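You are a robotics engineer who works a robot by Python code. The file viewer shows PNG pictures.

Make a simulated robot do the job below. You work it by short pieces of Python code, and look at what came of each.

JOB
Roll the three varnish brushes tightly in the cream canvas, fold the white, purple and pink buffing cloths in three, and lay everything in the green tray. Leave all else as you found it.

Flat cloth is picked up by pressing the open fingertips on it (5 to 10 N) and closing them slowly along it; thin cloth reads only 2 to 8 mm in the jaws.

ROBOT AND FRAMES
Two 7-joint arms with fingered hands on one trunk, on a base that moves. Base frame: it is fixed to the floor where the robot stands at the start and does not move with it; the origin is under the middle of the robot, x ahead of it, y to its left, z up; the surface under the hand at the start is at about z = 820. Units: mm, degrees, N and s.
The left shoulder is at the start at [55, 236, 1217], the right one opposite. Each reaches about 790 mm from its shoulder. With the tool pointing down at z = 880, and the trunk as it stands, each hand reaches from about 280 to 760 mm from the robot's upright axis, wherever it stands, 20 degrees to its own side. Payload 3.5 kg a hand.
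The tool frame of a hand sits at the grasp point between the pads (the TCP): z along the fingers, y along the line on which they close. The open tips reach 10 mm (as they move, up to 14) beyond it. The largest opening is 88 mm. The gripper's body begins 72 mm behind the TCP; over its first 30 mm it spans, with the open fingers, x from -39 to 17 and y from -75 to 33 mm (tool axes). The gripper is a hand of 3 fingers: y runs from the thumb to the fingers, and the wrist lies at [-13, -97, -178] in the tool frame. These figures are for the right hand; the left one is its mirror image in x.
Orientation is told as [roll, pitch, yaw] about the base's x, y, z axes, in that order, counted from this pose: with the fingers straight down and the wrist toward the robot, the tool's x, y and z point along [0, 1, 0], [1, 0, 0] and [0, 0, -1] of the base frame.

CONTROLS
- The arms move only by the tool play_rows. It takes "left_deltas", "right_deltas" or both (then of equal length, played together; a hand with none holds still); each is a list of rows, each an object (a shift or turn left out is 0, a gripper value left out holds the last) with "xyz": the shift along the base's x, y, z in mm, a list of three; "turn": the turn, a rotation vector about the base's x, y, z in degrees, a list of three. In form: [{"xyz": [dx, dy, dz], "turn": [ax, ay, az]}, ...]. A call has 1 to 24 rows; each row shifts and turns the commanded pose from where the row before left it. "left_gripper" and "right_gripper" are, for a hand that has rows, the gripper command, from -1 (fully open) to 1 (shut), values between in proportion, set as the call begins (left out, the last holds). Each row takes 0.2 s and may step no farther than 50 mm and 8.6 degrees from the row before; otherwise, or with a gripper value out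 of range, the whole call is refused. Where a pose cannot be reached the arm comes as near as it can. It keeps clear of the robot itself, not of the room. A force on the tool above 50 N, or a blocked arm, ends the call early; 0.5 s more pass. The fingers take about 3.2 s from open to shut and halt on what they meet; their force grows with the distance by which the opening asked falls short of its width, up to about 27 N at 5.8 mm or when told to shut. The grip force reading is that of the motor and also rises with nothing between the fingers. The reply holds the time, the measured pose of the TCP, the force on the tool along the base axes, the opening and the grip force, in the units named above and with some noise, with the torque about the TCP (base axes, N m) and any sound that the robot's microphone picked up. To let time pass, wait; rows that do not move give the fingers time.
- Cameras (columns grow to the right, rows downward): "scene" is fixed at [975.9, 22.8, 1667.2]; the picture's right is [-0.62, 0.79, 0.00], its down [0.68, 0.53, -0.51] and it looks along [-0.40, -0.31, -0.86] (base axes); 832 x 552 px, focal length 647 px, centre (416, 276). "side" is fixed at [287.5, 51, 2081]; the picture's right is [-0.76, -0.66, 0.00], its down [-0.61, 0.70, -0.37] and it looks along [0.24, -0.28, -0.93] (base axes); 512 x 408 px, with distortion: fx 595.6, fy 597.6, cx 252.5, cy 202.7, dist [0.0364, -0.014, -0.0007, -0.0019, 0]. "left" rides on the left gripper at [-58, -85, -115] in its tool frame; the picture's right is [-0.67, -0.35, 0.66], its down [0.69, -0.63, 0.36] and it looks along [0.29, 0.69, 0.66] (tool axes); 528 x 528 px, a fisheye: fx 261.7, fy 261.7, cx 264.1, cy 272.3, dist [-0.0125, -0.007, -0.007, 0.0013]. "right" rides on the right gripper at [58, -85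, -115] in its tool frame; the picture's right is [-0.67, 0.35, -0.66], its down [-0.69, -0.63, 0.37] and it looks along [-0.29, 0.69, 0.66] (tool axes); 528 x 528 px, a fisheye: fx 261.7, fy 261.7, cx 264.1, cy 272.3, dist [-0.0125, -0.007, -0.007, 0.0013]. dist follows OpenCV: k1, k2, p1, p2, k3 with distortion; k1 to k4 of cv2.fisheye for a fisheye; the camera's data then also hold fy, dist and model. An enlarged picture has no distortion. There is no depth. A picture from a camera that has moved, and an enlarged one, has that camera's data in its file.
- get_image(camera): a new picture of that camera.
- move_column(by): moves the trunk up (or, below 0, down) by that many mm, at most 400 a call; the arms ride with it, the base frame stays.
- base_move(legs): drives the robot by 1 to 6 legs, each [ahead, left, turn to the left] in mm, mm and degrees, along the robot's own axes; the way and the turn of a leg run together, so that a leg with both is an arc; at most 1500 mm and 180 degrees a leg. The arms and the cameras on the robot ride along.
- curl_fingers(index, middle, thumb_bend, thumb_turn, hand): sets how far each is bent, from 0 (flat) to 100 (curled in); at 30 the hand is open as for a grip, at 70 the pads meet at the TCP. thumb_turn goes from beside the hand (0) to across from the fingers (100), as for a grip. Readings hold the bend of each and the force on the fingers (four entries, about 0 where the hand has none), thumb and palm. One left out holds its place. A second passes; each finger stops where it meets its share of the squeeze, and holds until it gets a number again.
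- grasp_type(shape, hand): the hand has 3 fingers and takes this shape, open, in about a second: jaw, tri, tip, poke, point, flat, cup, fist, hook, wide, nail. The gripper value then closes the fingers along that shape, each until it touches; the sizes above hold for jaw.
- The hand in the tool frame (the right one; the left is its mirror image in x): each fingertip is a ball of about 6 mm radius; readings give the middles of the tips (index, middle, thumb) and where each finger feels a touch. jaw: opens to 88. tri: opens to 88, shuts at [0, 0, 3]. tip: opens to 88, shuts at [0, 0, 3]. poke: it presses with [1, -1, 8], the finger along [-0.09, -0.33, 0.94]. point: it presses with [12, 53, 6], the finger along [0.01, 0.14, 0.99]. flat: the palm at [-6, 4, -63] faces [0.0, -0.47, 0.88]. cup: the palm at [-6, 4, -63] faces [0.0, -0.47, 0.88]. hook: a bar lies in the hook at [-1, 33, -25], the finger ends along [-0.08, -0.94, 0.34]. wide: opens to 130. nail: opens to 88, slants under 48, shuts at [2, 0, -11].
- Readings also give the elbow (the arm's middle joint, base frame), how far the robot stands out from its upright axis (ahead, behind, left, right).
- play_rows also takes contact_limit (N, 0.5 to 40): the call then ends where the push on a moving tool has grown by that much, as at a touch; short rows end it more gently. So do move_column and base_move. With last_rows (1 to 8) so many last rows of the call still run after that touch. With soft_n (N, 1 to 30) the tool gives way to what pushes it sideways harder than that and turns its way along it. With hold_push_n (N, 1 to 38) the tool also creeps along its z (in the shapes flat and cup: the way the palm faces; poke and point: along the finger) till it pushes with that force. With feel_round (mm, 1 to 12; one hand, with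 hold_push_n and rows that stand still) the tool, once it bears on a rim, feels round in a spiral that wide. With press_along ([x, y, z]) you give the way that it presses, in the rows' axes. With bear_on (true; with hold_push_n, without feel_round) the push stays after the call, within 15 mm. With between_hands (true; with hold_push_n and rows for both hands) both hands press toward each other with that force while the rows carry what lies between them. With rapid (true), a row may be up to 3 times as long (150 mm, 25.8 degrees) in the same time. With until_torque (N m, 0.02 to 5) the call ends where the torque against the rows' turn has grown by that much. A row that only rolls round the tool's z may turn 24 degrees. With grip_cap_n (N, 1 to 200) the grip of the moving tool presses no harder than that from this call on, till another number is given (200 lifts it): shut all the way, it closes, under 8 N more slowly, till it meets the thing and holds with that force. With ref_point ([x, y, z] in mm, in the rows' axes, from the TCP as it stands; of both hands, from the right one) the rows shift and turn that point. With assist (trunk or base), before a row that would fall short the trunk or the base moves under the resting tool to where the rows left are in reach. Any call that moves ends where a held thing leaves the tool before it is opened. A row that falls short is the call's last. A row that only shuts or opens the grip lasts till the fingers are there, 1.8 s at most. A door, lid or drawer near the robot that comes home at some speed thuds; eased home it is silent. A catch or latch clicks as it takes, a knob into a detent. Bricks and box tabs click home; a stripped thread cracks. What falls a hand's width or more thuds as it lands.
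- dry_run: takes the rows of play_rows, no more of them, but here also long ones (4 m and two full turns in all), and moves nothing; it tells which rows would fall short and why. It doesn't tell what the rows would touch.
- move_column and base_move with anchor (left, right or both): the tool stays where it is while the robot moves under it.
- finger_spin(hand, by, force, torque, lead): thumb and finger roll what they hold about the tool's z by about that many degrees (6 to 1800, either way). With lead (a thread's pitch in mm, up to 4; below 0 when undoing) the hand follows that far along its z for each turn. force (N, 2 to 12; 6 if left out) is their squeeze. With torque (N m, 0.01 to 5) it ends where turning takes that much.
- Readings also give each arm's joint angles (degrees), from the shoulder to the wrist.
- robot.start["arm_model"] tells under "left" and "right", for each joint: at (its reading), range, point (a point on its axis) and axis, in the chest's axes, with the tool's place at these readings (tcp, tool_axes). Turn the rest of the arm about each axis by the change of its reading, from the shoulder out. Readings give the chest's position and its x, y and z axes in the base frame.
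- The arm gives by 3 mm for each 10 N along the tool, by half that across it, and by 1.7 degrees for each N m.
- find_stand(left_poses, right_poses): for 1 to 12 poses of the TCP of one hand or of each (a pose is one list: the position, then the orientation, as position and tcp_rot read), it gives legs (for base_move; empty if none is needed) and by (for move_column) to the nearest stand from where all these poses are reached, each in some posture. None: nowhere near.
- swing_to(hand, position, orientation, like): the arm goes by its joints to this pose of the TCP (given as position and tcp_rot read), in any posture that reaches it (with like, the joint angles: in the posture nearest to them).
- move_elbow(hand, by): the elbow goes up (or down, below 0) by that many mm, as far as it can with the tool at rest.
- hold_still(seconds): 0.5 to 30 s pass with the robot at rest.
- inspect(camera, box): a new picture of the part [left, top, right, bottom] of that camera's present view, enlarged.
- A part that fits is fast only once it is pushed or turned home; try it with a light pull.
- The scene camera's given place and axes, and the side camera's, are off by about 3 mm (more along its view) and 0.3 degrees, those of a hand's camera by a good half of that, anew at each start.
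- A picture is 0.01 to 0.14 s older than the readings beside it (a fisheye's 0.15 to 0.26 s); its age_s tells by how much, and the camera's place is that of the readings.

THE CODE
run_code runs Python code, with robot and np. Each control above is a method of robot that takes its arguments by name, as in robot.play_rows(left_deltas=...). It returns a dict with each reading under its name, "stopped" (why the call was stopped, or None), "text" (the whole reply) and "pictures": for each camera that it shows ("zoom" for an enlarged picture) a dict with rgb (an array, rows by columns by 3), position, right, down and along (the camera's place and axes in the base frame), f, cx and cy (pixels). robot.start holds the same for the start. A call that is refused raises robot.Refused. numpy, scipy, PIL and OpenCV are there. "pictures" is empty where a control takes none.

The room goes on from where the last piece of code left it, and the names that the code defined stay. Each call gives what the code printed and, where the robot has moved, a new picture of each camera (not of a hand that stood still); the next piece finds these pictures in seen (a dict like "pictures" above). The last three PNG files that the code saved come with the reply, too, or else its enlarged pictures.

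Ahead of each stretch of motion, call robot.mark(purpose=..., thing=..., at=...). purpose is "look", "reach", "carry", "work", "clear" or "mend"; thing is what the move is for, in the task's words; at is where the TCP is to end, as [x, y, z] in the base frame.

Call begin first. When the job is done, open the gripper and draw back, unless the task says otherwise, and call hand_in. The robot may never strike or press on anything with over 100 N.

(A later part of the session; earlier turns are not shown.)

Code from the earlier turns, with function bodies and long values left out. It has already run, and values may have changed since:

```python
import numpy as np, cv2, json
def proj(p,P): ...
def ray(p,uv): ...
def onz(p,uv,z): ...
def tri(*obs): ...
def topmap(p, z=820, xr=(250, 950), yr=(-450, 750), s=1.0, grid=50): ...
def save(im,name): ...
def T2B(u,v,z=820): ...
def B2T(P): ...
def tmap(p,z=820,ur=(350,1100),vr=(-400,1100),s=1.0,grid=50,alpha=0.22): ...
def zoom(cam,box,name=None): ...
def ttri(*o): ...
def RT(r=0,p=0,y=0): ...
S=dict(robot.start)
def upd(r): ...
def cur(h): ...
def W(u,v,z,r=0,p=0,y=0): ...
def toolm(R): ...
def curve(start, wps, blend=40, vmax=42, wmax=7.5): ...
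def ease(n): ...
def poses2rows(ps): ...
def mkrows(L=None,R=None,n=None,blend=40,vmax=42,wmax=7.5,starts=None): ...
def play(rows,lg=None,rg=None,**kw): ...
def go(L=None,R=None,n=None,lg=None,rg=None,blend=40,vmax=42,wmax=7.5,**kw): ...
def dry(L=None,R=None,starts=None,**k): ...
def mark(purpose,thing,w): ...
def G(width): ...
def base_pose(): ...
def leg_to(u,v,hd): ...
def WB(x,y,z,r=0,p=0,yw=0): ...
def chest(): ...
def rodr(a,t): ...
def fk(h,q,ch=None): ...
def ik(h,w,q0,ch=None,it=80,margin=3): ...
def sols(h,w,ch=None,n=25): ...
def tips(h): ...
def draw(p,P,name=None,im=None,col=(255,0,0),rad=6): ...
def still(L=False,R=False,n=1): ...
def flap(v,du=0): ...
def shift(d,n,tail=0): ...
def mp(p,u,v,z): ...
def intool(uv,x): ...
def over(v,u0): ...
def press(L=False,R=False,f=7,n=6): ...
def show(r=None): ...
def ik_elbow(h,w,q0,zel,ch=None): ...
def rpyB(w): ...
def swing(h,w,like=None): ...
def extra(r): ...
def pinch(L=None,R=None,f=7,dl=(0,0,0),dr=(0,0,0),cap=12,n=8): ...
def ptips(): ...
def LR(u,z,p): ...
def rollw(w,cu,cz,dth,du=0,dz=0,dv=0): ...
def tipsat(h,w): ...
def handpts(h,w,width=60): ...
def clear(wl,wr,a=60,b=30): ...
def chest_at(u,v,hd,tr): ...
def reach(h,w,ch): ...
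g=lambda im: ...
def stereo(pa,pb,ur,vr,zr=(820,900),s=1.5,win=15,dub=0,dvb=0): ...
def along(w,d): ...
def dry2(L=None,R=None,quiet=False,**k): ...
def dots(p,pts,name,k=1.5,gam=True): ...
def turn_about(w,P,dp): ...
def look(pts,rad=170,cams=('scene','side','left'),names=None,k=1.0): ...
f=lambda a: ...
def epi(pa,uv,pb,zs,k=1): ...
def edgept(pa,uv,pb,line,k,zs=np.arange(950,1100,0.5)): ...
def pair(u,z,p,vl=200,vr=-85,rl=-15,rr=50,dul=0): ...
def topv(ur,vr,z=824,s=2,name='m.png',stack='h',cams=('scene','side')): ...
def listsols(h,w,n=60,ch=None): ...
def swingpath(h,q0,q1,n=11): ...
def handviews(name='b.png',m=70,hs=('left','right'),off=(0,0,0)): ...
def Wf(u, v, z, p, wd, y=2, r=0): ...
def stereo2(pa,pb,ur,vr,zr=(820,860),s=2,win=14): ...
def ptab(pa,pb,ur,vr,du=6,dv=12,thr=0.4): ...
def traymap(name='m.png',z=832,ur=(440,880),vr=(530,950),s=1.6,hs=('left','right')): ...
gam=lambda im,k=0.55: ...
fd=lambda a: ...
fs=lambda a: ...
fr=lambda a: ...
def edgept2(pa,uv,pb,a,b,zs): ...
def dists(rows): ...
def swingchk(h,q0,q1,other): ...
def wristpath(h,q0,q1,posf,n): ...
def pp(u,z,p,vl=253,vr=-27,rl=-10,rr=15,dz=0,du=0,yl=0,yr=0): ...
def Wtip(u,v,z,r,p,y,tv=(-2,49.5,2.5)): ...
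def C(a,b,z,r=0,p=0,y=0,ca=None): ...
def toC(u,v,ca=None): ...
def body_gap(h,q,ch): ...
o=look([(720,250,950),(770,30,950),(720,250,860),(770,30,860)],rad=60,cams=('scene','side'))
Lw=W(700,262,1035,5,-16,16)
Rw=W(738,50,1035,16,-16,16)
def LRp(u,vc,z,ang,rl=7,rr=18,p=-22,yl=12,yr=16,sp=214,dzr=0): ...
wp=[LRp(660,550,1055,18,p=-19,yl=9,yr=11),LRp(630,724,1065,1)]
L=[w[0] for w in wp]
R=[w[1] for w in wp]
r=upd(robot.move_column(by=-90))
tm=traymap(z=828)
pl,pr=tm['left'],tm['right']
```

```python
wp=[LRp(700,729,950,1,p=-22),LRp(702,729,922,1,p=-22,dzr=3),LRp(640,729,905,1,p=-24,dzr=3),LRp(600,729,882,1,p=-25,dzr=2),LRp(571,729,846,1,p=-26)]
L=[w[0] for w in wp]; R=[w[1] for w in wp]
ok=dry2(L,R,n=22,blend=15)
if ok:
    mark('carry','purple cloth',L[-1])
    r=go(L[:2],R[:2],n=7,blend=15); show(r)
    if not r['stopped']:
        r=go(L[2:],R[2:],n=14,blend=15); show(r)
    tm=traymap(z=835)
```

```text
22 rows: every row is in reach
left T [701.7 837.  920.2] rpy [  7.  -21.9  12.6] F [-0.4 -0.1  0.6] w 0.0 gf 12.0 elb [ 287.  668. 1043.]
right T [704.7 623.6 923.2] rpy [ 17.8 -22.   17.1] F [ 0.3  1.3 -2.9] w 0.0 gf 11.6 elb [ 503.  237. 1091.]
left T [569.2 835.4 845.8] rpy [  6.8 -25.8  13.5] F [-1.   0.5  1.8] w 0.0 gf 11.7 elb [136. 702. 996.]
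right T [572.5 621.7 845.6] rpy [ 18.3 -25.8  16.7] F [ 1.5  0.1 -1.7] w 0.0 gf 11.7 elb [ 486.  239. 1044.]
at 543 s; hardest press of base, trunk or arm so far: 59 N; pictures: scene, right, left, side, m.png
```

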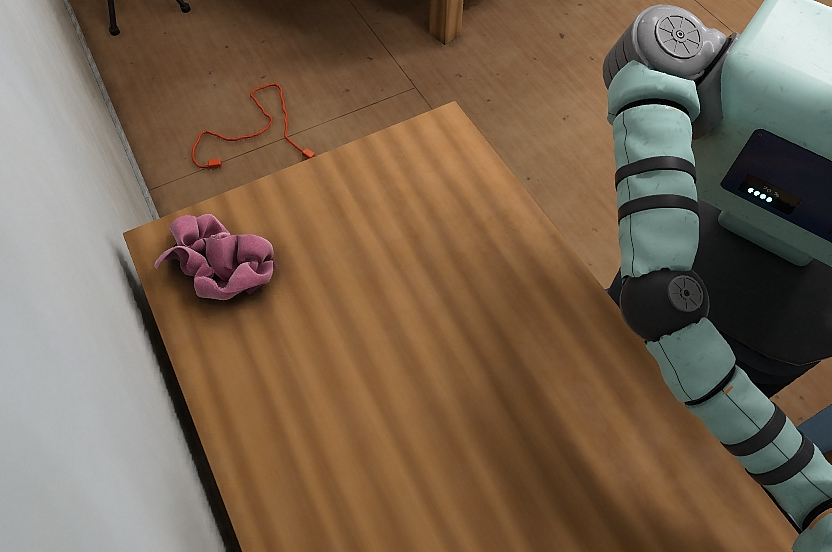

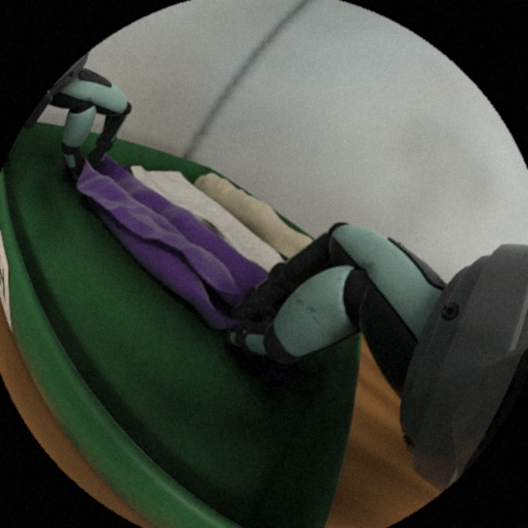

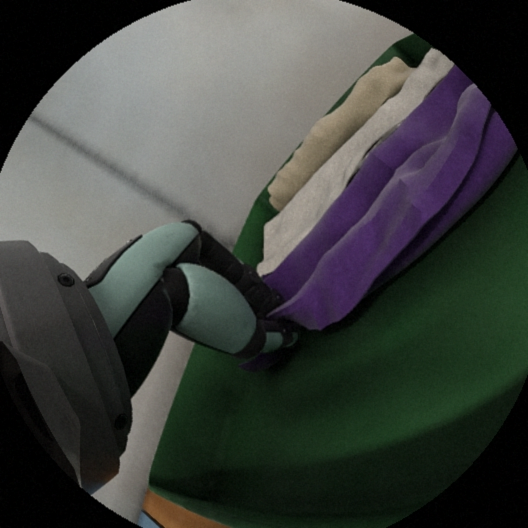

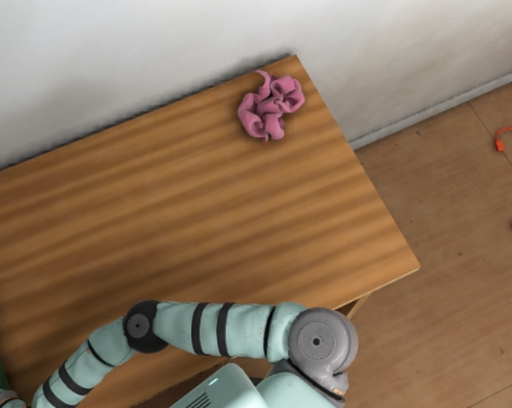

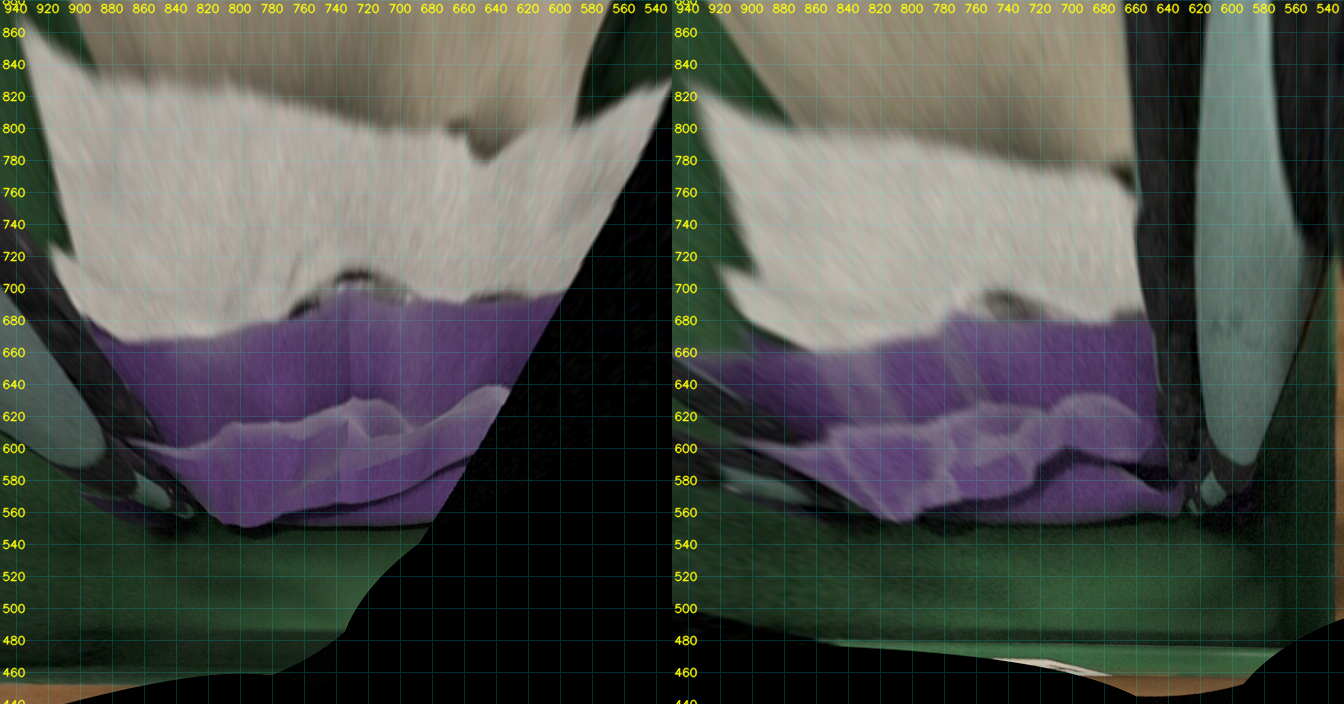

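```python
w0=LRp(574,729,841,1,p=-26); w1=LRp(565,727,848,1,p=-26); w2=LRp(556,726,875,1,p=-22); w3=LRp(575,726,960,1,p=-5)
mark('clear','purple cloth',w3[0])
if dry2([w0[0],w1[0],w2[0],w3[0]],[w0[1],w1[1],w2[1],w3[1]],n=12,blend=8):
    r=go(*w0,n=2)
    r=go(*w1,n=6,lg=G(36),rg=G(36)); show(r)
    r=go([w2[0],w3[0]],[w2[1],w3[1]],n=8,blend=10); show(r)
    tm=traymap(z=838,ur=(480,800),vr=(540,930),s=2)
    pl,pr=tm['left'],tm['right']
    save(cv2.resize(np.hstack([g(pl['rgb']),g(pr['rgb'])]),None,fx=1.5,fy=1.5,interpolation=cv2.INTER_CUBIC),'c.png')
```

```text
12 rows: every row is in reach
left T [564.1 834.5 847. ] rpy [  7.1 -26.   12.8] F [-0.3  1.5  2.1] w 37.2 gf 0.0 elb [130. 702. 998.]
right T [567.7 620.5 846.9] rpy [ 17.7 -26.1  17. ] F [ 3.   3.1 -2.6] w 36.1 gf 0.1 elb [ 486.  239. 1043.]
left T [572.9 832.6 960.9] rpy [ 6.8 -4.9 13.1] F [ 0.2  0.7 -0.7] w 35.1 gf 0.2 elb [ 191.  716. 1083.]
right T [576.4 618.7 960.4] rpy [18.3 -5.1 16.8] F [ 3.6  1.8 -3.8] w 36.1 gf 0.0 elb [ 513.  232. 1142.]
at 547 s; hardest press of base, trunk or arm so far: 59 N; pictures: scene, right, left, side, m.png, c.png
```

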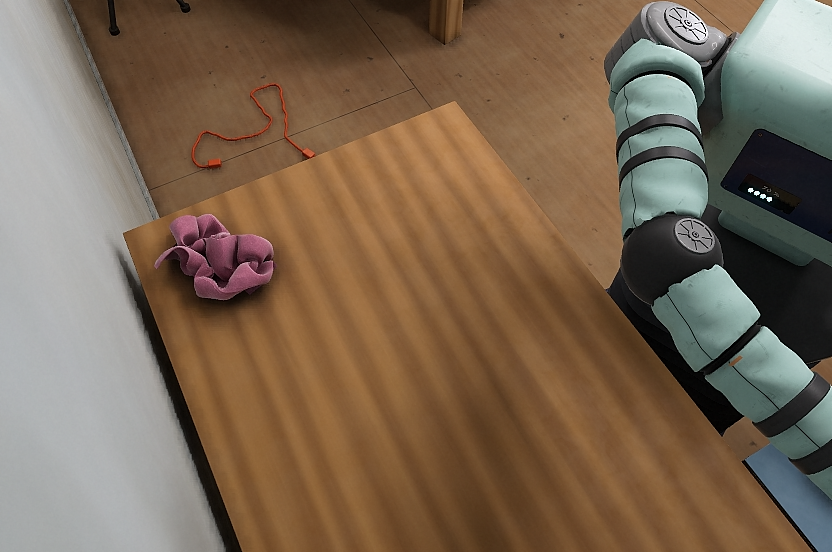

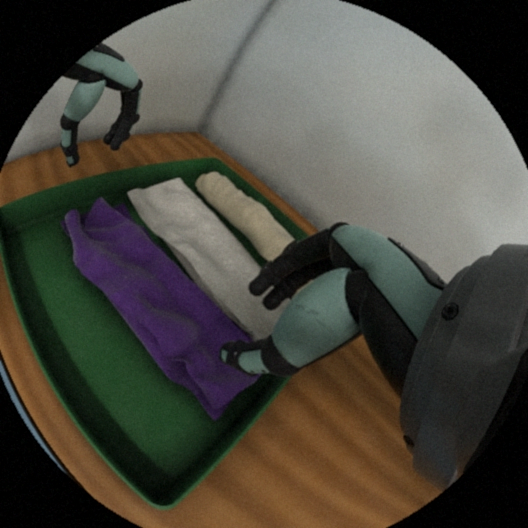

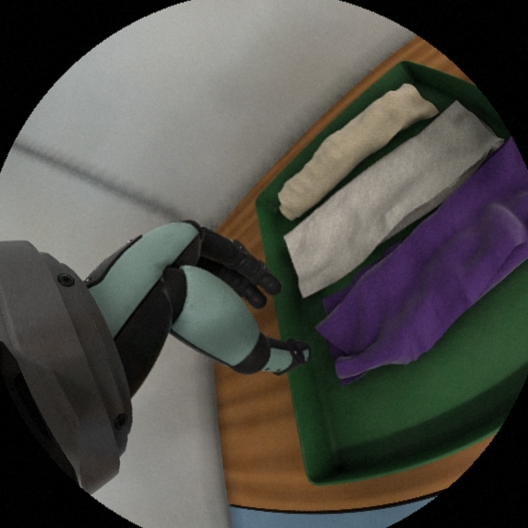

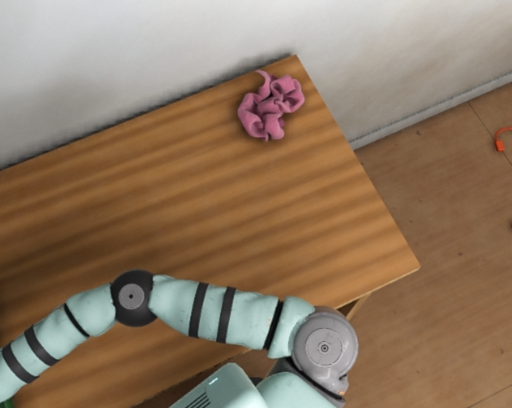

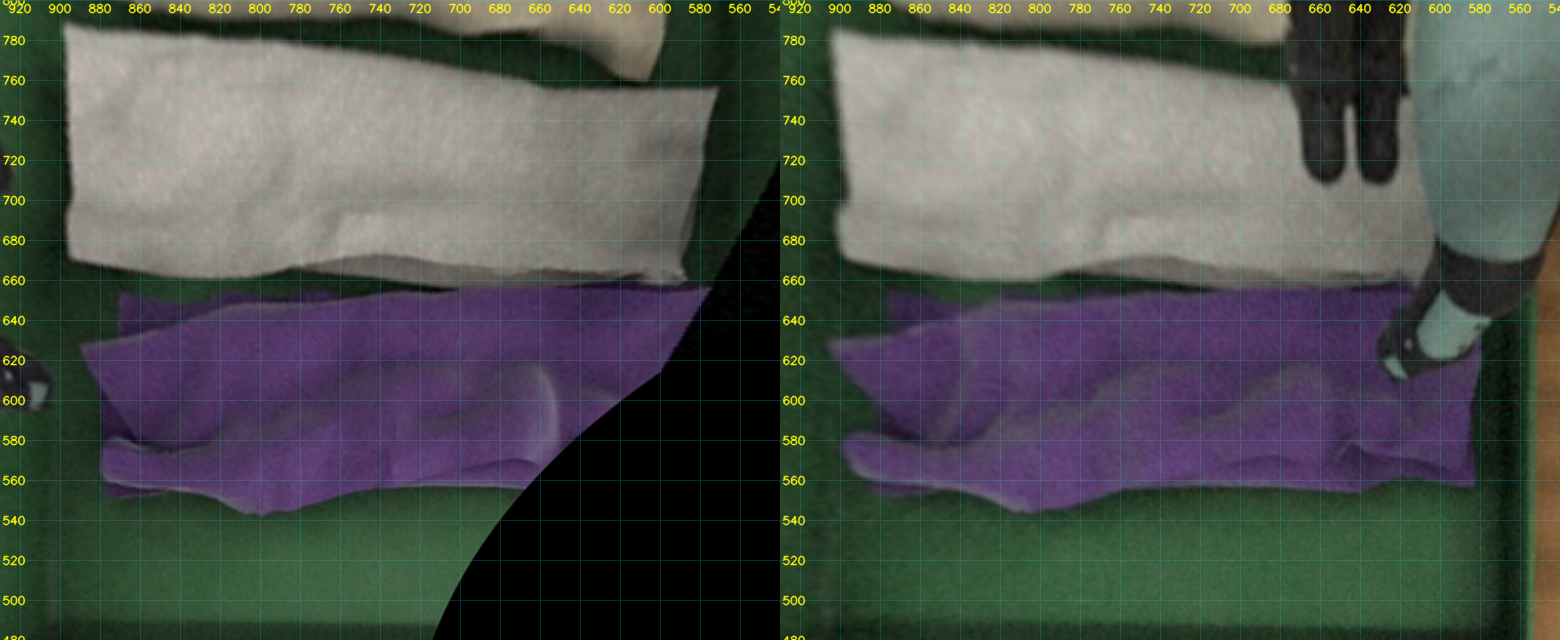

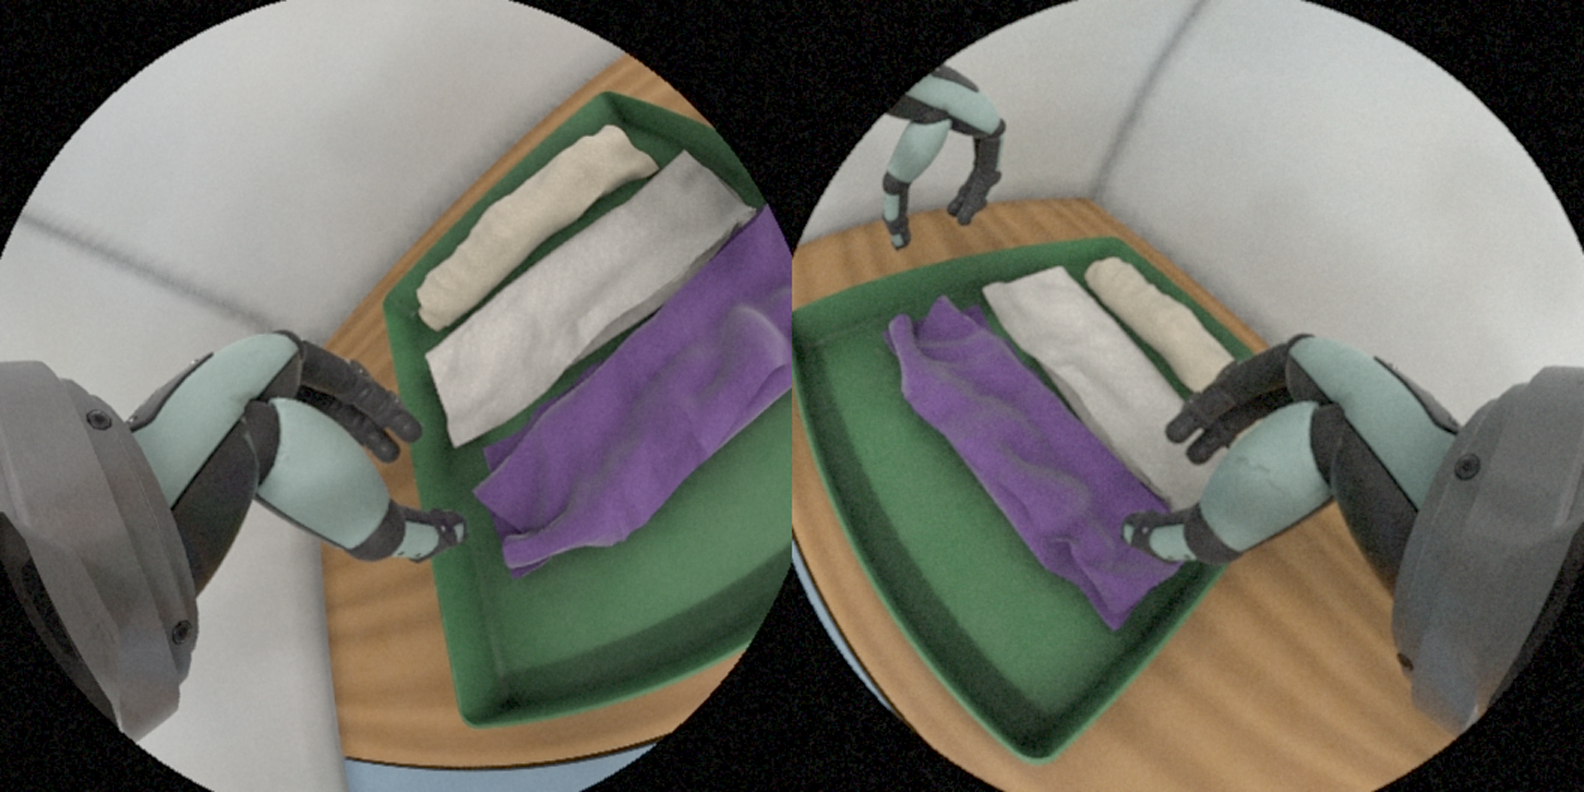

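```python
zl=zoom('left',(300,170,528,400)); zr=zoom('right',(50,180,290,425))
save(cv2.resize(np.hstack([gam(zl['rgb'],0.6),gam(zr['rgb'],0.6)]),None,fx=1.5,fy=1.5,interpolation=cv2.INTER_CUBIC),'c.png')
z,s=stereo2(zl,zr,(550,660),(640,890),zr=(825,875),s=2,win=16)
print(z.shape)
for i in range(10,220,20): print(660-i//2,' '.join('%3d%s'%(z[i,j],'*' if s[i,j]>0.7 else ' ') for j in range(10,500,30)))
print('   ',' '.join('%4d'%(890-j//2) for j in range(10,500,30)))
```

```text
(220, 500)
655 852  851* 848* 843* 841* 841* 841* 844* 844* 844* 843* 846* 846* 849* 848* 847* 860*
645 856  848  848  852  852* 852* 843* 846* 853* 852* 850* 851* 851* 851* 847  864* 870*
635 844  846  849  852  853* 854* 853* 855* 855* 855* 856* 857* 861* 864  864  874  874 
625 857  856* 856* 859* 858  859  861* 866* 865* 866  868  871* 874  874  834  835  864 
615 862* 863* 861* 861* 865  853  853  874  874  848  851  850  847  843  847  847  863 
605 861  862* 863  871  856  859  873  859  852  853  859  870  862  859  855  841  840 
595 850  852* 852  845  846  848  848  850  857  858  854  853  854  862  825  844  843 
585 842  843* 844* 844  847  849  852  854  854  836  857  858  858  856  857  844  845 
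575 838  845  848* 850* 850* 850* 845  860  854  855  844  873  857  860  845  849  850*
565 873  870  825  826  856  859  835  860  853  832  831  855  856* 859* 825* 825* 825*
555 858  859  825  833* 841* 842  859  860  849* 849* 845* 845* 845* 845* 846* 840* 840*
     885  870  855  840  825  810  795  780  765  750  735  720  705  690  675  660  645
at 547 s; hardest press of base, trunk or arm so far: 59 N; pictures: c.png
```

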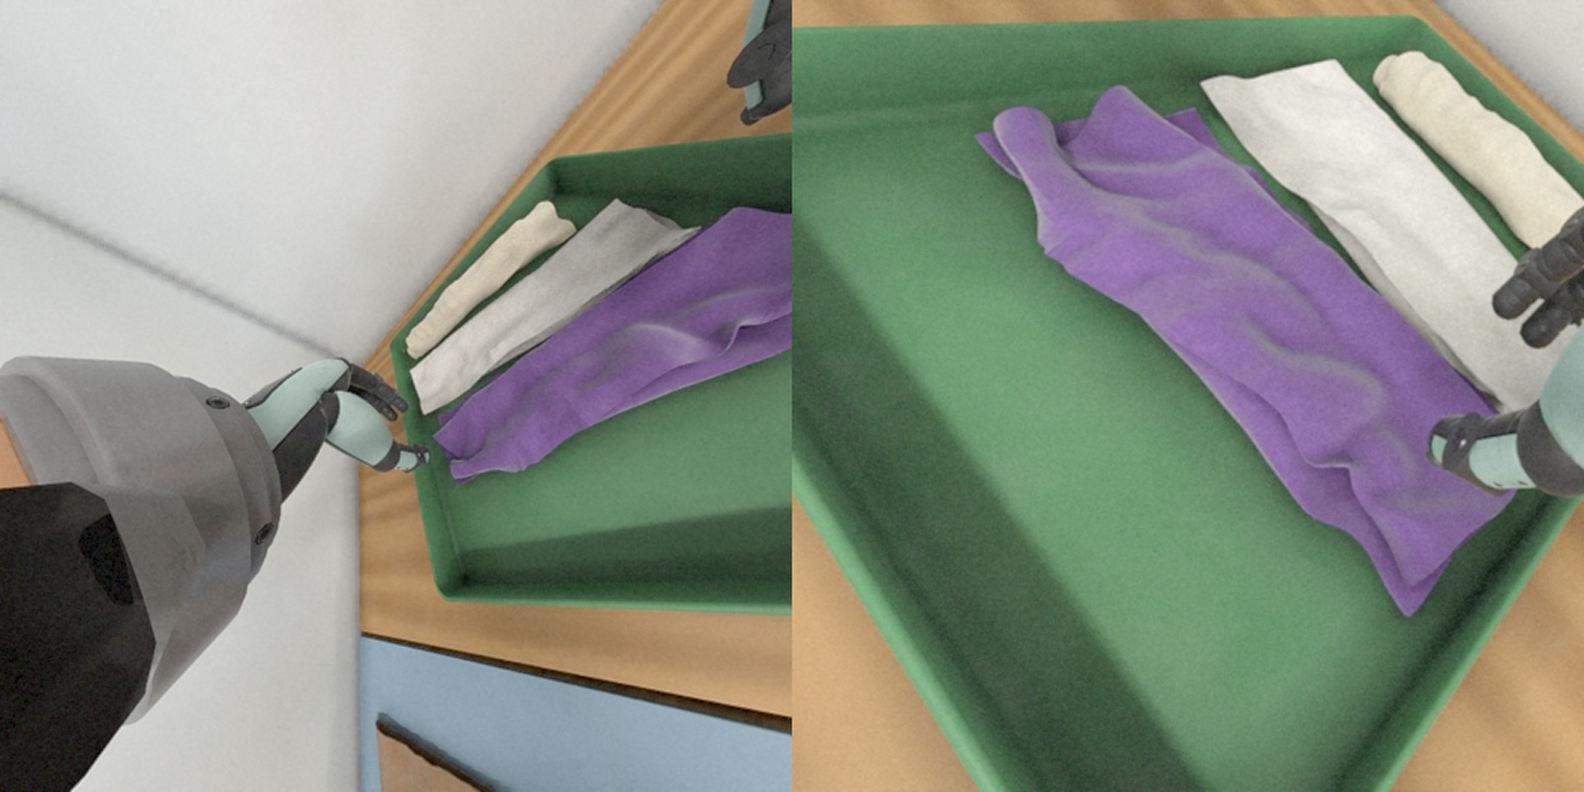

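```python
sc=zoom('scene',(140,200,300,310)); sd=zoom('side',(225,60,325,148))
save(gam(sc['rgb'],0.7),'a.png'); save(cv2.resize(gam(sd['rgb'],0.7),None,fx=1.6,fy=1.6,interpolation=cv2.INTER_CUBIC),'b.png')
o=topv((800,1030),(-340,-100),z=845,s=3)
```

```text
at 547 s; hardest press of base, trunk or arm so far: 59 N; pictures: a.png, b.png, m.png
```

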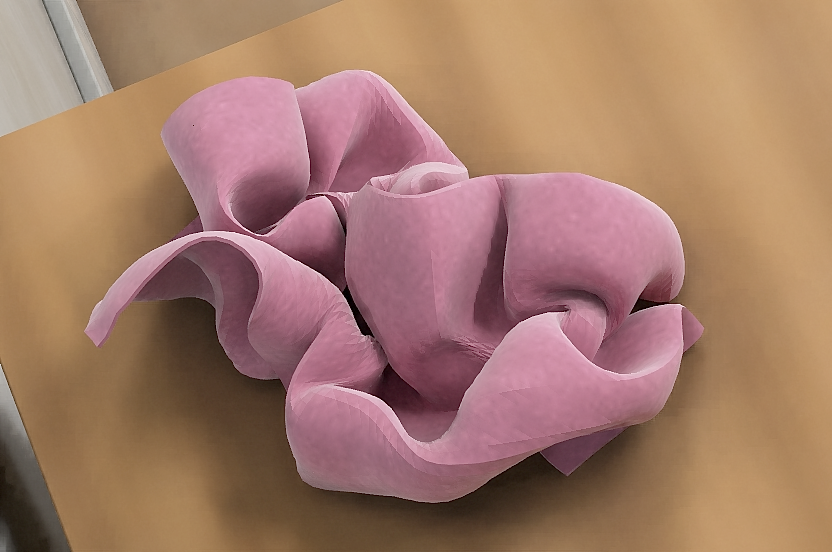

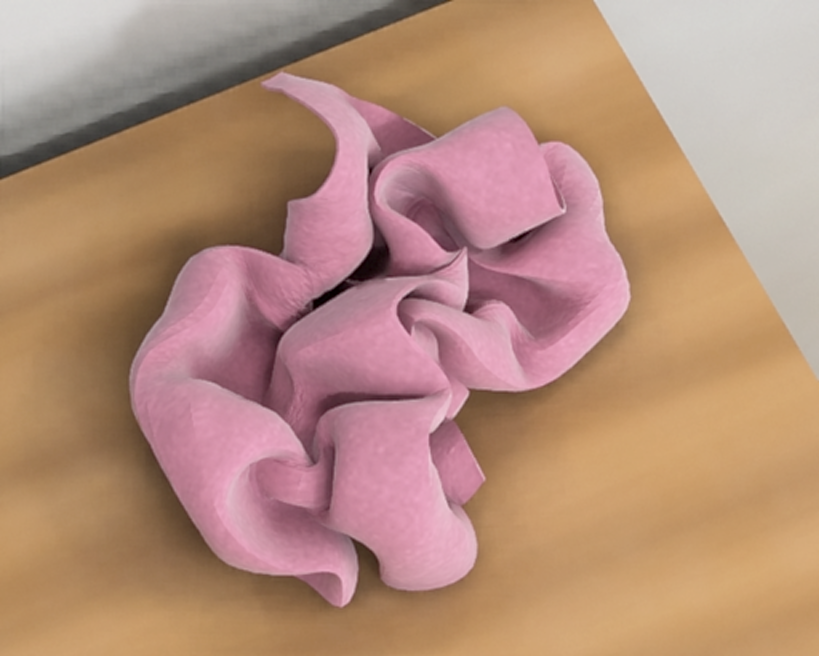

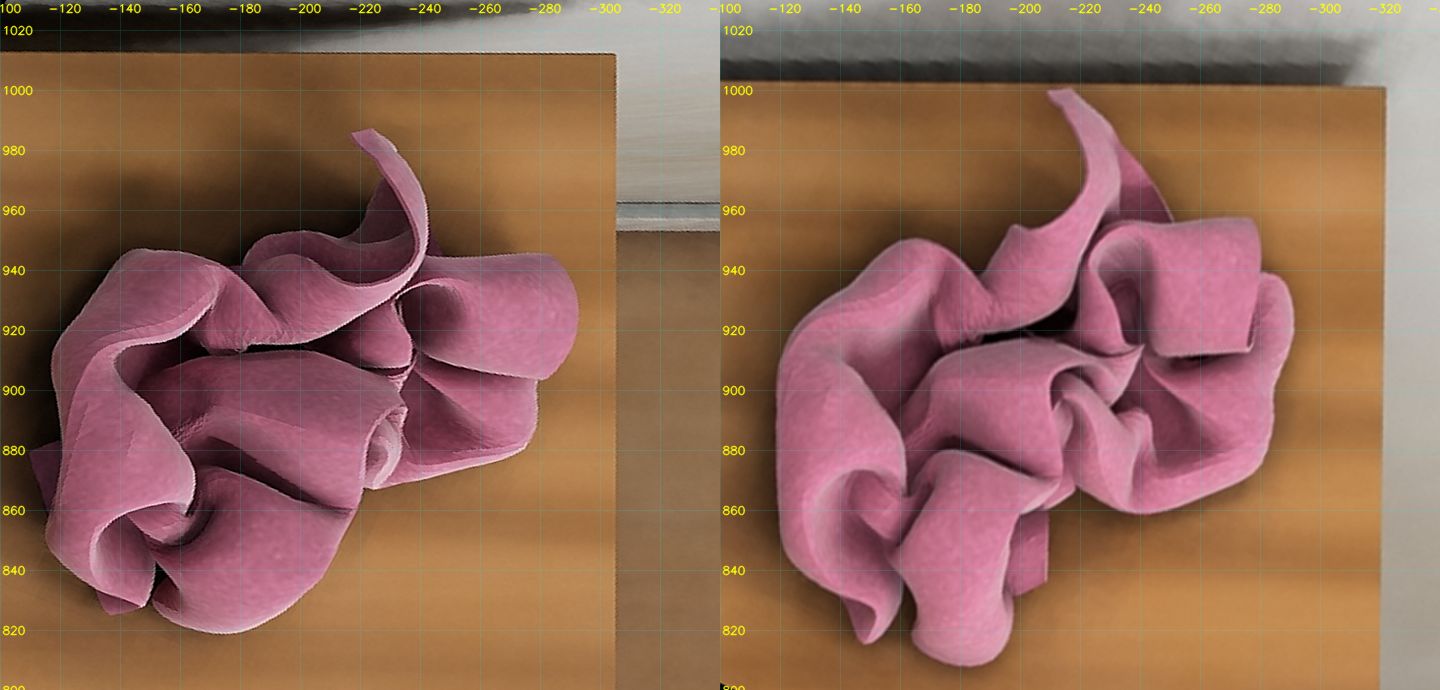

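```python
k=1.6
def T2(a,b): return ttri((sc,a),(sd,(b[0]/k,b[1]/k)))
print('c1',T2((99,346),(262,83)),T2((85,331),(281,72)))
print('edge kink',T2((249,336),(289,202)))
print('fold tip',T2((703,330),(342,606)))
print('c2',B2T(onz(sc,(568,476),824)),'c3',B2T(onz(sd,(485/k,478/k),824)))
print('loop corner',T2((165,130),(505,108)), T2((293,85),(565,210)))
z1=zoom('scene',(150,235,205,280)); z2=zoom('side',(248,62,290,98))
save(gam(z1['rgb'],0.7),'a.png'); save(cv2.resize(gam(z2['rgb'],0.7),None,fx=1.6,fy=1.6,interpolation=cv2.INTER_CUBIC),'b.png')
```

```text
c1 (array([ 983.5, -200.9,  868. ]), [1.9, 1.9]) (array([ 985.6, -208.8,  866.5]), [1.8, 1.8])
edge kink (array([ 945.4, -192. ,  857.1]), [2.5, 2.5])
fold tip (array([ 824.8, -152.7,  822. ]), [1.7, 1.7])
c2 [ 878.74040017 -121.46712264  824.        ] c3 [ 846.6696553  -215.13419653  824.        ]
loop corner (array([ 943.4, -268.3,  864.7]), [1.7, 1.7]) (array([ 904. , -270.1,  859.4]), [1.6, 1.6])
at 547 s; hardest press of base, trunk or arm so far: 59 N; pictures: a.png, b.png
```

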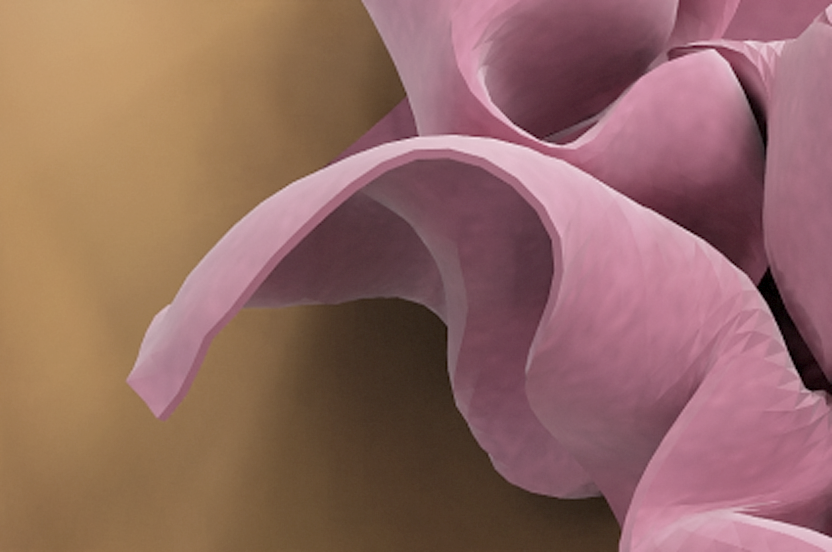

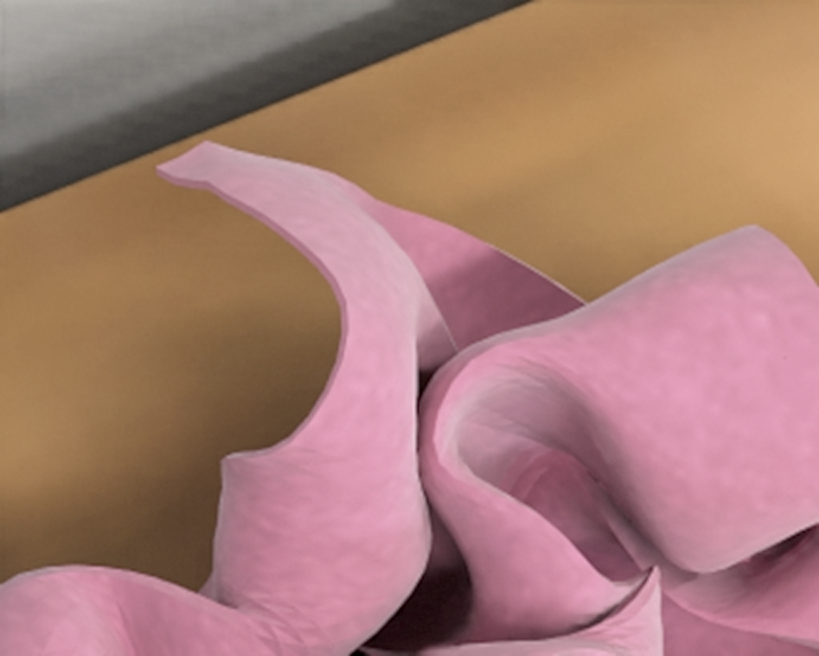

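```python
ps=robot.get_image(camera='scene')['pictures']['scene']; pd=robot.get_image(camera='side')['pictures']['side']
for uv in [(750,412),(757,425),(725,443)]: print('wheel',B2T(onz(ps,uv,60)).round(),B2T(onz(ps,uv,120)).round())
for uv in [(338,325),(348,318)]: print('leg',B2T(onz(pd,uv,0)).round(),B2T(onz(pd,uv,400)).round())
print('cable',B2T(onz(ps,(310,155),5)).round(),B2T(onz(ps,(278,87),5)).round(),'other leg',B2T(onz(ps,(447,42),0)).round())
save(gam(pd['rgb'],0.7),'b.png'); save(gam(ps['rgb'],0.7),'a.png')
ch=chest_at(150,-140,-25,-90)
for p in (-20,-28):
    w=W(974,-210,855,0,p,-45); print(p,reach('left',w,ch)); q,e,pts=ik('left',w,[60,20,-40,50,50,-70,80],ch); print(q.round(),e,B2T(pts[3]).round())
print({k:v for k,v in robot.start.items() if k not in('pictures','arm_model','text')}.keys())
```

```text
wheel [-130.  338.   60.] [-92. 340. 120.]
wheel [-122.  372.   60.] [-84. 373. 120.]
wheel [-18. 368.  60.] [ 16. 369. 120.]
leg [ 456. -271.    0.] [ 416. -188.  400.]
leg [ 463. -314.    0.] [ 421. -223.  400.]
cable [  499. -1046.     5.] [  470. -1398.     5.] other leg [ -192. -1319.     0.]
-20 570.5406930352069
[ 70.  40. -37.  40.  89. -39. -15.] 0.12169444868107278 [ 620.   35. 1013.]
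-28 561.7666843830253
[ 68.  45. -47.  47. 100. -23. -22.] 0.1699848386727735 [ 618.   62. 1011.]
dict_keys(['stopped', 't', 'left_position', 'left_tcp_rot', 'left_wrist_force', 'left_torque', 'left_width', 'left_finger_force', 'left_shape', 'left_bend', 'left_finger forces', 'left_fingertips', 'left_joint angles', 'left_elbow', 'right_position', 'right_tcp_rot', 'right_wrist_force', 'right_torque', 'right_width', 'right_finger_force', 'right_shape', 'right_bend', 'right_finger forces', 'right_fingertips', 'right_joint angles', 'right_elbow', 'trunk travel left (down, up)', 'robot x, y, heading', 'stands out', 'chest position', 'chest axes'])
at 547 s; hardest press of base, trunk or arm so far: 59 N; pictures: b.png, a.png
```

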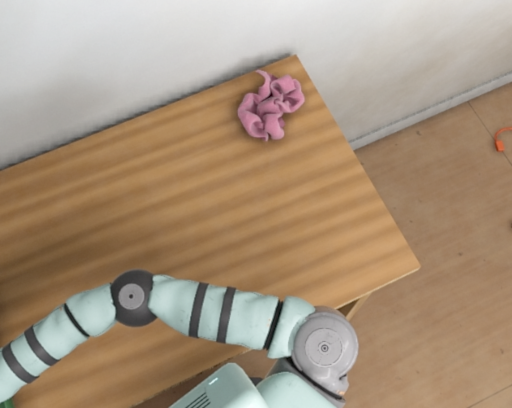

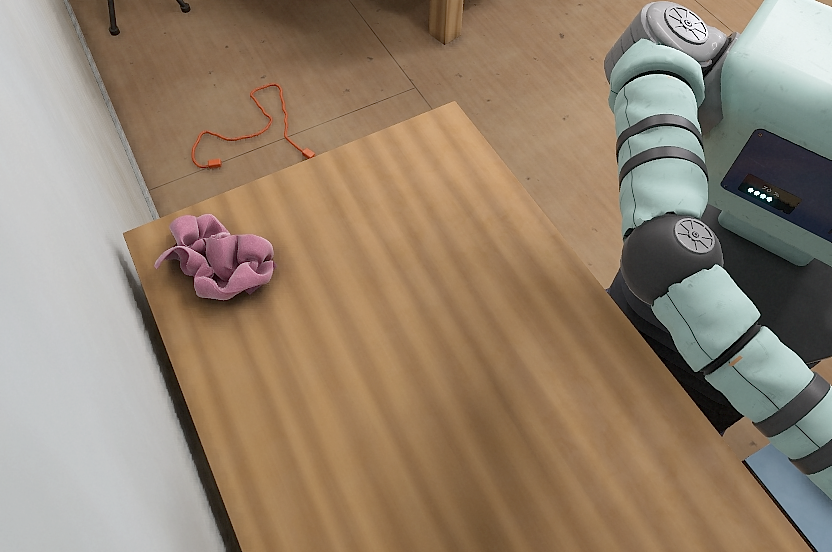

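```python
def leg_between(a,b):
    u0,v0,h0=a; u,v,hd=b; d=np.radians(hd-h0); an=np.radians(h0)+d/2; s=np.sinc(d/2/np.pi); du,dv=u-u0,v-v0
    return [float((du*np.cos(an)+dv*np.sin(an))/s),float((-du*np.sin(an)+dv*np.cos(an))/s),float(hd-h0)]
legs=[leg_between(base_pose(),(148,25,0)),leg_between((148,25,0),(148,-125,-25))]; print(legs)
mark('reach','pink cloth',W(974,-210,855))
r=upd(robot.base_move(legs=legs)); print(extra(r),r['stopped'],base_pose()); show(r)
print(S['left_joint angles'],S['right_joint angles'])
```

```text
[[-35.386476457246026, -141.86992036070734, -24.7], [32.72492347489368, -147.612590599893, -25.0]]
[] None (np.float64(146.4076786991499), np.float64(-123.29493751945571), np.float64(-24.6))
left T [924.  -12.3 961.2] rpy [  6.9  -5.  -36.1] F [ 1.1 -1.1  0.7] w 35.1 gf 0.0 elb [ 587.  203. 1083.]
right T [ 764.9 -154.6  960.6] rpy [ 18.4  -4.9 -32.4] F [ 2.1 -2.4 -0.9] w 36.1 gf 0.0 elb [ 431. -357. 1142.]
[62.4, 70.0, -35.0, 74.5, 89.6, -70.0, 21.5] [109.6, 0.8, -80.0, 55.5, 76.6, -79.8, 123.4]
at 550 s; hardest press of base, trunk or arm so far: 59 N; pictures: scene, right, left, side
```

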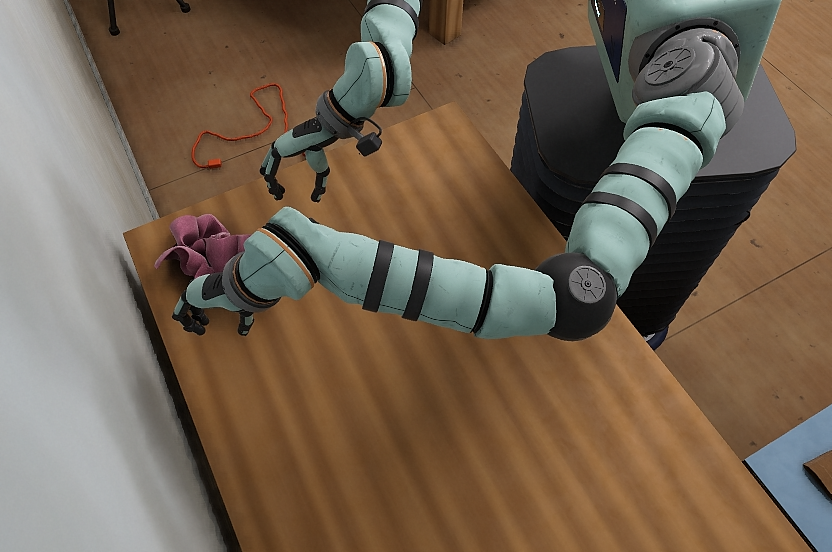

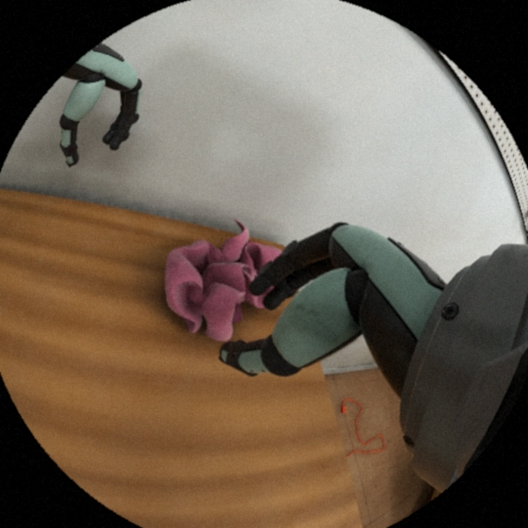

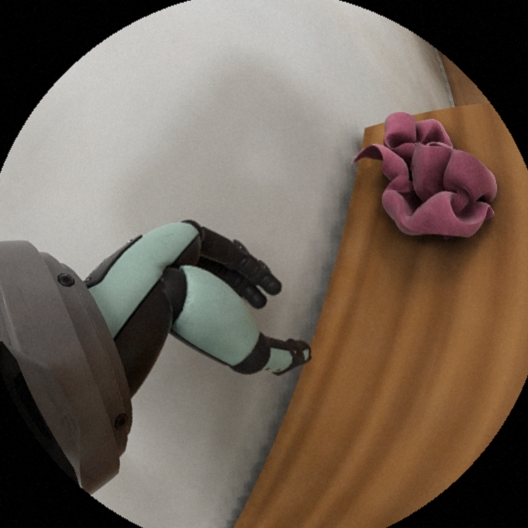

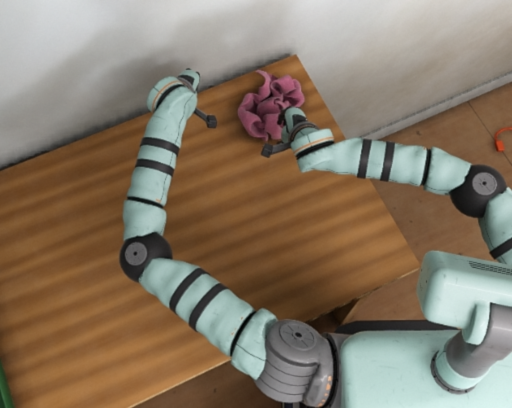

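```python
zl=zoom('left',(345,125,415,195)); zr=zoom('right',(205,205,275,275))
save(np.hstack([gam(zl['rgb'],0.65),gam(zr['rgb'],0.65)]),'c.png')
print(B2T(zl['position']).round(),B2T(zr['position']).round())
```

```text
[ 806.  -14. 1061.] [ 695.  -87. 1080.]
at 550 s; hardest press of base, trunk or arm so far: 59 N; pictures: c.png
```

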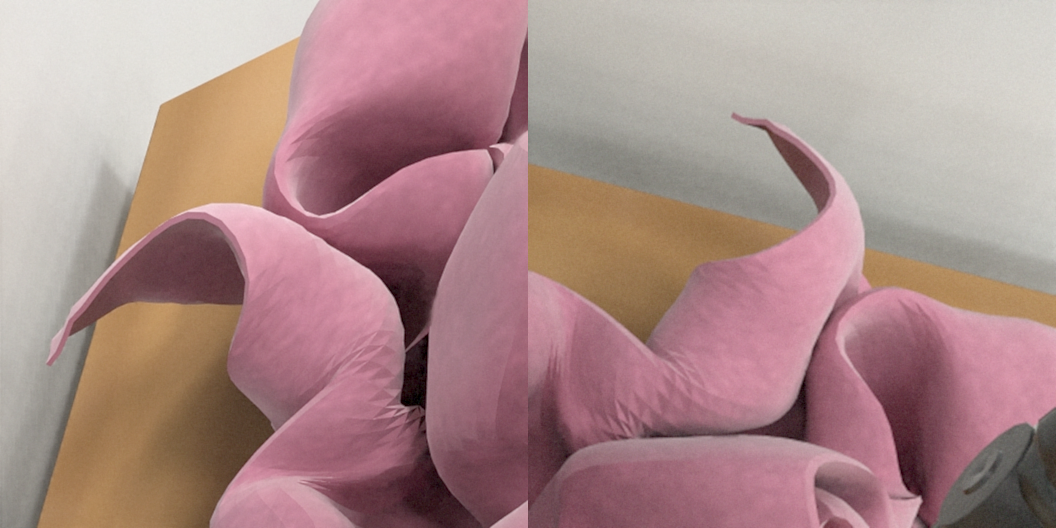

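```python
print('tip',ttri((zl,(48,364)),(z1,(161,417)),(zr,(733-528,116))))
print('tip2',ttri((zl,(52,340)),(z1,(127,380))))
zs=np.arange(830,900,0.5)
def along_edge(pa,uvs,pb,poly):
    poly=np.array(poly,float)
    for uv in uvs:
        best=None
        for z in zs:
            q=proj(pb,onz(pa,uv,z)); d=min(np.linalg.norm(q-(a+np.clip((q-a)@(b-a)/((b-a)@(b-a)),0,1)*(b-a))) for a,b in zip(poly[:-1],poly[1:]))
            if best is None or d<best[0]: best=(d,z)
        print(uv,B2T(onz(pa,uv,best[1])).round(1),round(best[0],1))
top_r=[(205,116),(222,122),(238,124),(262,140),(288,160),(303,176),(304,196),(292,217),(262,240),(215,258),(170,266)]
along_edge(z1,[(205,345),(245,295),(300,235),(360,180),(430,152),(500,168),(550,220),(555,290)],zr,top_r)
print('other edge'); along_edge(zl,[(95,318),(128,303),(180,303),(235,304)],z1,[(127,380),(150,320),(245,305),(320,303),(390,296),(447,322)])
```

```text
tip (array([ 982.1, -201.8,  867.6]), [2.1, 2.1, 0.1])
tip2 (array([ 984.3, -210.1,  865.9]), [2.1, 2.1])
(205, 345) [ 974.3 -202.4  873. ] 0.2
(245, 295) [ 967.5 -202.6  878.5] 0.3
(300, 235) [ 960.4 -217.4  866. ] 0.2
(360, 180) [ 949.9 -204.7  887.5] 0.4
(430, 152) [ 940.9 -198.7  895. ] 0.5
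(500, 168) [ 935.3 -203.1  881.5] 0.5
(550, 220) [ 932.7 -196.3  877.5] 0.6
(555, 290) [ 935.8 -191.9  870.5] 0.4
other edge
(95, 318) [ 968.3 -207.4  873. ] 12.1
(128, 303) [ 968.6 -217.9  863.5] 34.0
(180, 303) [ 970.8 -233.2  843. ] 29.3
(235, 304) [ 965.5 -239.9  830. ] 28.8
at 550 s; hardest press of base, trunk or arm so far: 59 N; pictures: none, as the robot has not moved
```

```python
top_s=np.array([(158,167),(180,182),(210,188),(270,222),(325,270),(345,320),(335,380),(300,435),(230,458)])/1.6
along_edge(zl,[(70,335),(72,320),(110,275),(160,232),(190,215),(220,224),(242,260)],z2,top_s)
print(); along_edge(z1,[(205,345),(245,295),(300,235),(360,180),(430,152),(500,168),(550,220)],z2,top_s)
print('other'); along_edge(zl,[(62,328),(95,318),(128,303),(180,303),(235,304)],z2,np.array([(205,142),(270,158),(340,178),(380,200),(440,220),(520,260),(585,302)])/1.6)
```

```text
(70, 335) [ 976.  -207.7  870.5] 0.7
(72, 320) [ 972.1 -206.6  875.5] 0.5
(110, 275) [ 960.2 -208.6  881.5] 0.7
(160, 232) [ 946.3 -208.5  887. ] 0.8
(190, 215) [ 937.5 -205.2  891. ] 0.3
(220, 224) [ 929.1 -197.8  893. ] 0.0
(242, 260) [ 928.7 -196.4  884.5] 9.9

(205, 345) [ 976.5 -217.8  853. ] 0.2
(245, 295) [ 969.3 -216.2  861. ] 0.2
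(300, 235) [ 960.  -214.3  870. ] 0.6
(360, 180) [ 950.5 -211.   879.5] 0.0
(430, 152) [ 941.7 -207.3  884. ] 0.2
(500, 168) [ 935.2 -201.6  883.5] 0.0
(550, 220) [ 932.4 -192.5  882.5] 0.3
other
(62, 328) [ 982.9 -215.2  866. ] 0.3
(95, 318) [ 982.9 -224.8  856. ] 0.2
(128, 303) [ 979.7 -231.8  850. ] 0.4
(180, 303) [ 980.6 -246.2  830. ] 2.8
(235, 304) [ 965.5 -239.9  830. ] 58.6
at 550 s; hardest press of base, trunk or arm so far: 59 N; pictures: none, as the robot has not moved
```

```python
wP=along(W(969.7,-216.7,865,0,-30,-52),(0,0,-3)); pre=along(wP,(0,0,-55))
print(reach('left',wP,chest()))
Rpark=W(640,-400,1030,25,-15,-15)
print(clear(pre,Rpark,26,36))
mark('reach','pink cloth',wP)
if dry2([W(935,-120,945,3,-20,-45),pre,wP],[W(700,-290,1000,22,-10,-25),Rpark],n=12):
    r=go([W(935,-120,945,3,-20,-45),pre],[W(700,-290,1000,22,-10,-25),Rpark],n=10,lg=G(26),grip_cap_n=12); show(r)
    zl=zoom('left',(255,250,375,370))
    P=[B2T(wP[0])]+[list(t) for t in tipsat('left',wP)]+[(982,-202,867)]
    dots(zl,P,'c.png',k=1.3)
```

```text
579.4126151622943
(296.8, 7, 0)
12 rows: every row is in reach
left T [ 952.5 -192.5  914.6] rpy [ -0.2 -30.  -51.8] F [-1.   1.5  1.4] w 24.8 gf 0.0 elb [ 602.   93. 1006.]
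right T [ 640.  -399.  1030.3] rpy [ 24.9 -15.2 -14.8] F [ 2.  -0.6 -1.4] w 36.1 gf 0.2 elb [ 267. -635. 1172.]
at 553 s; hardest press of base, trunk or arm so far: 59 N; pictures: scene, right, left, side, c.png
```

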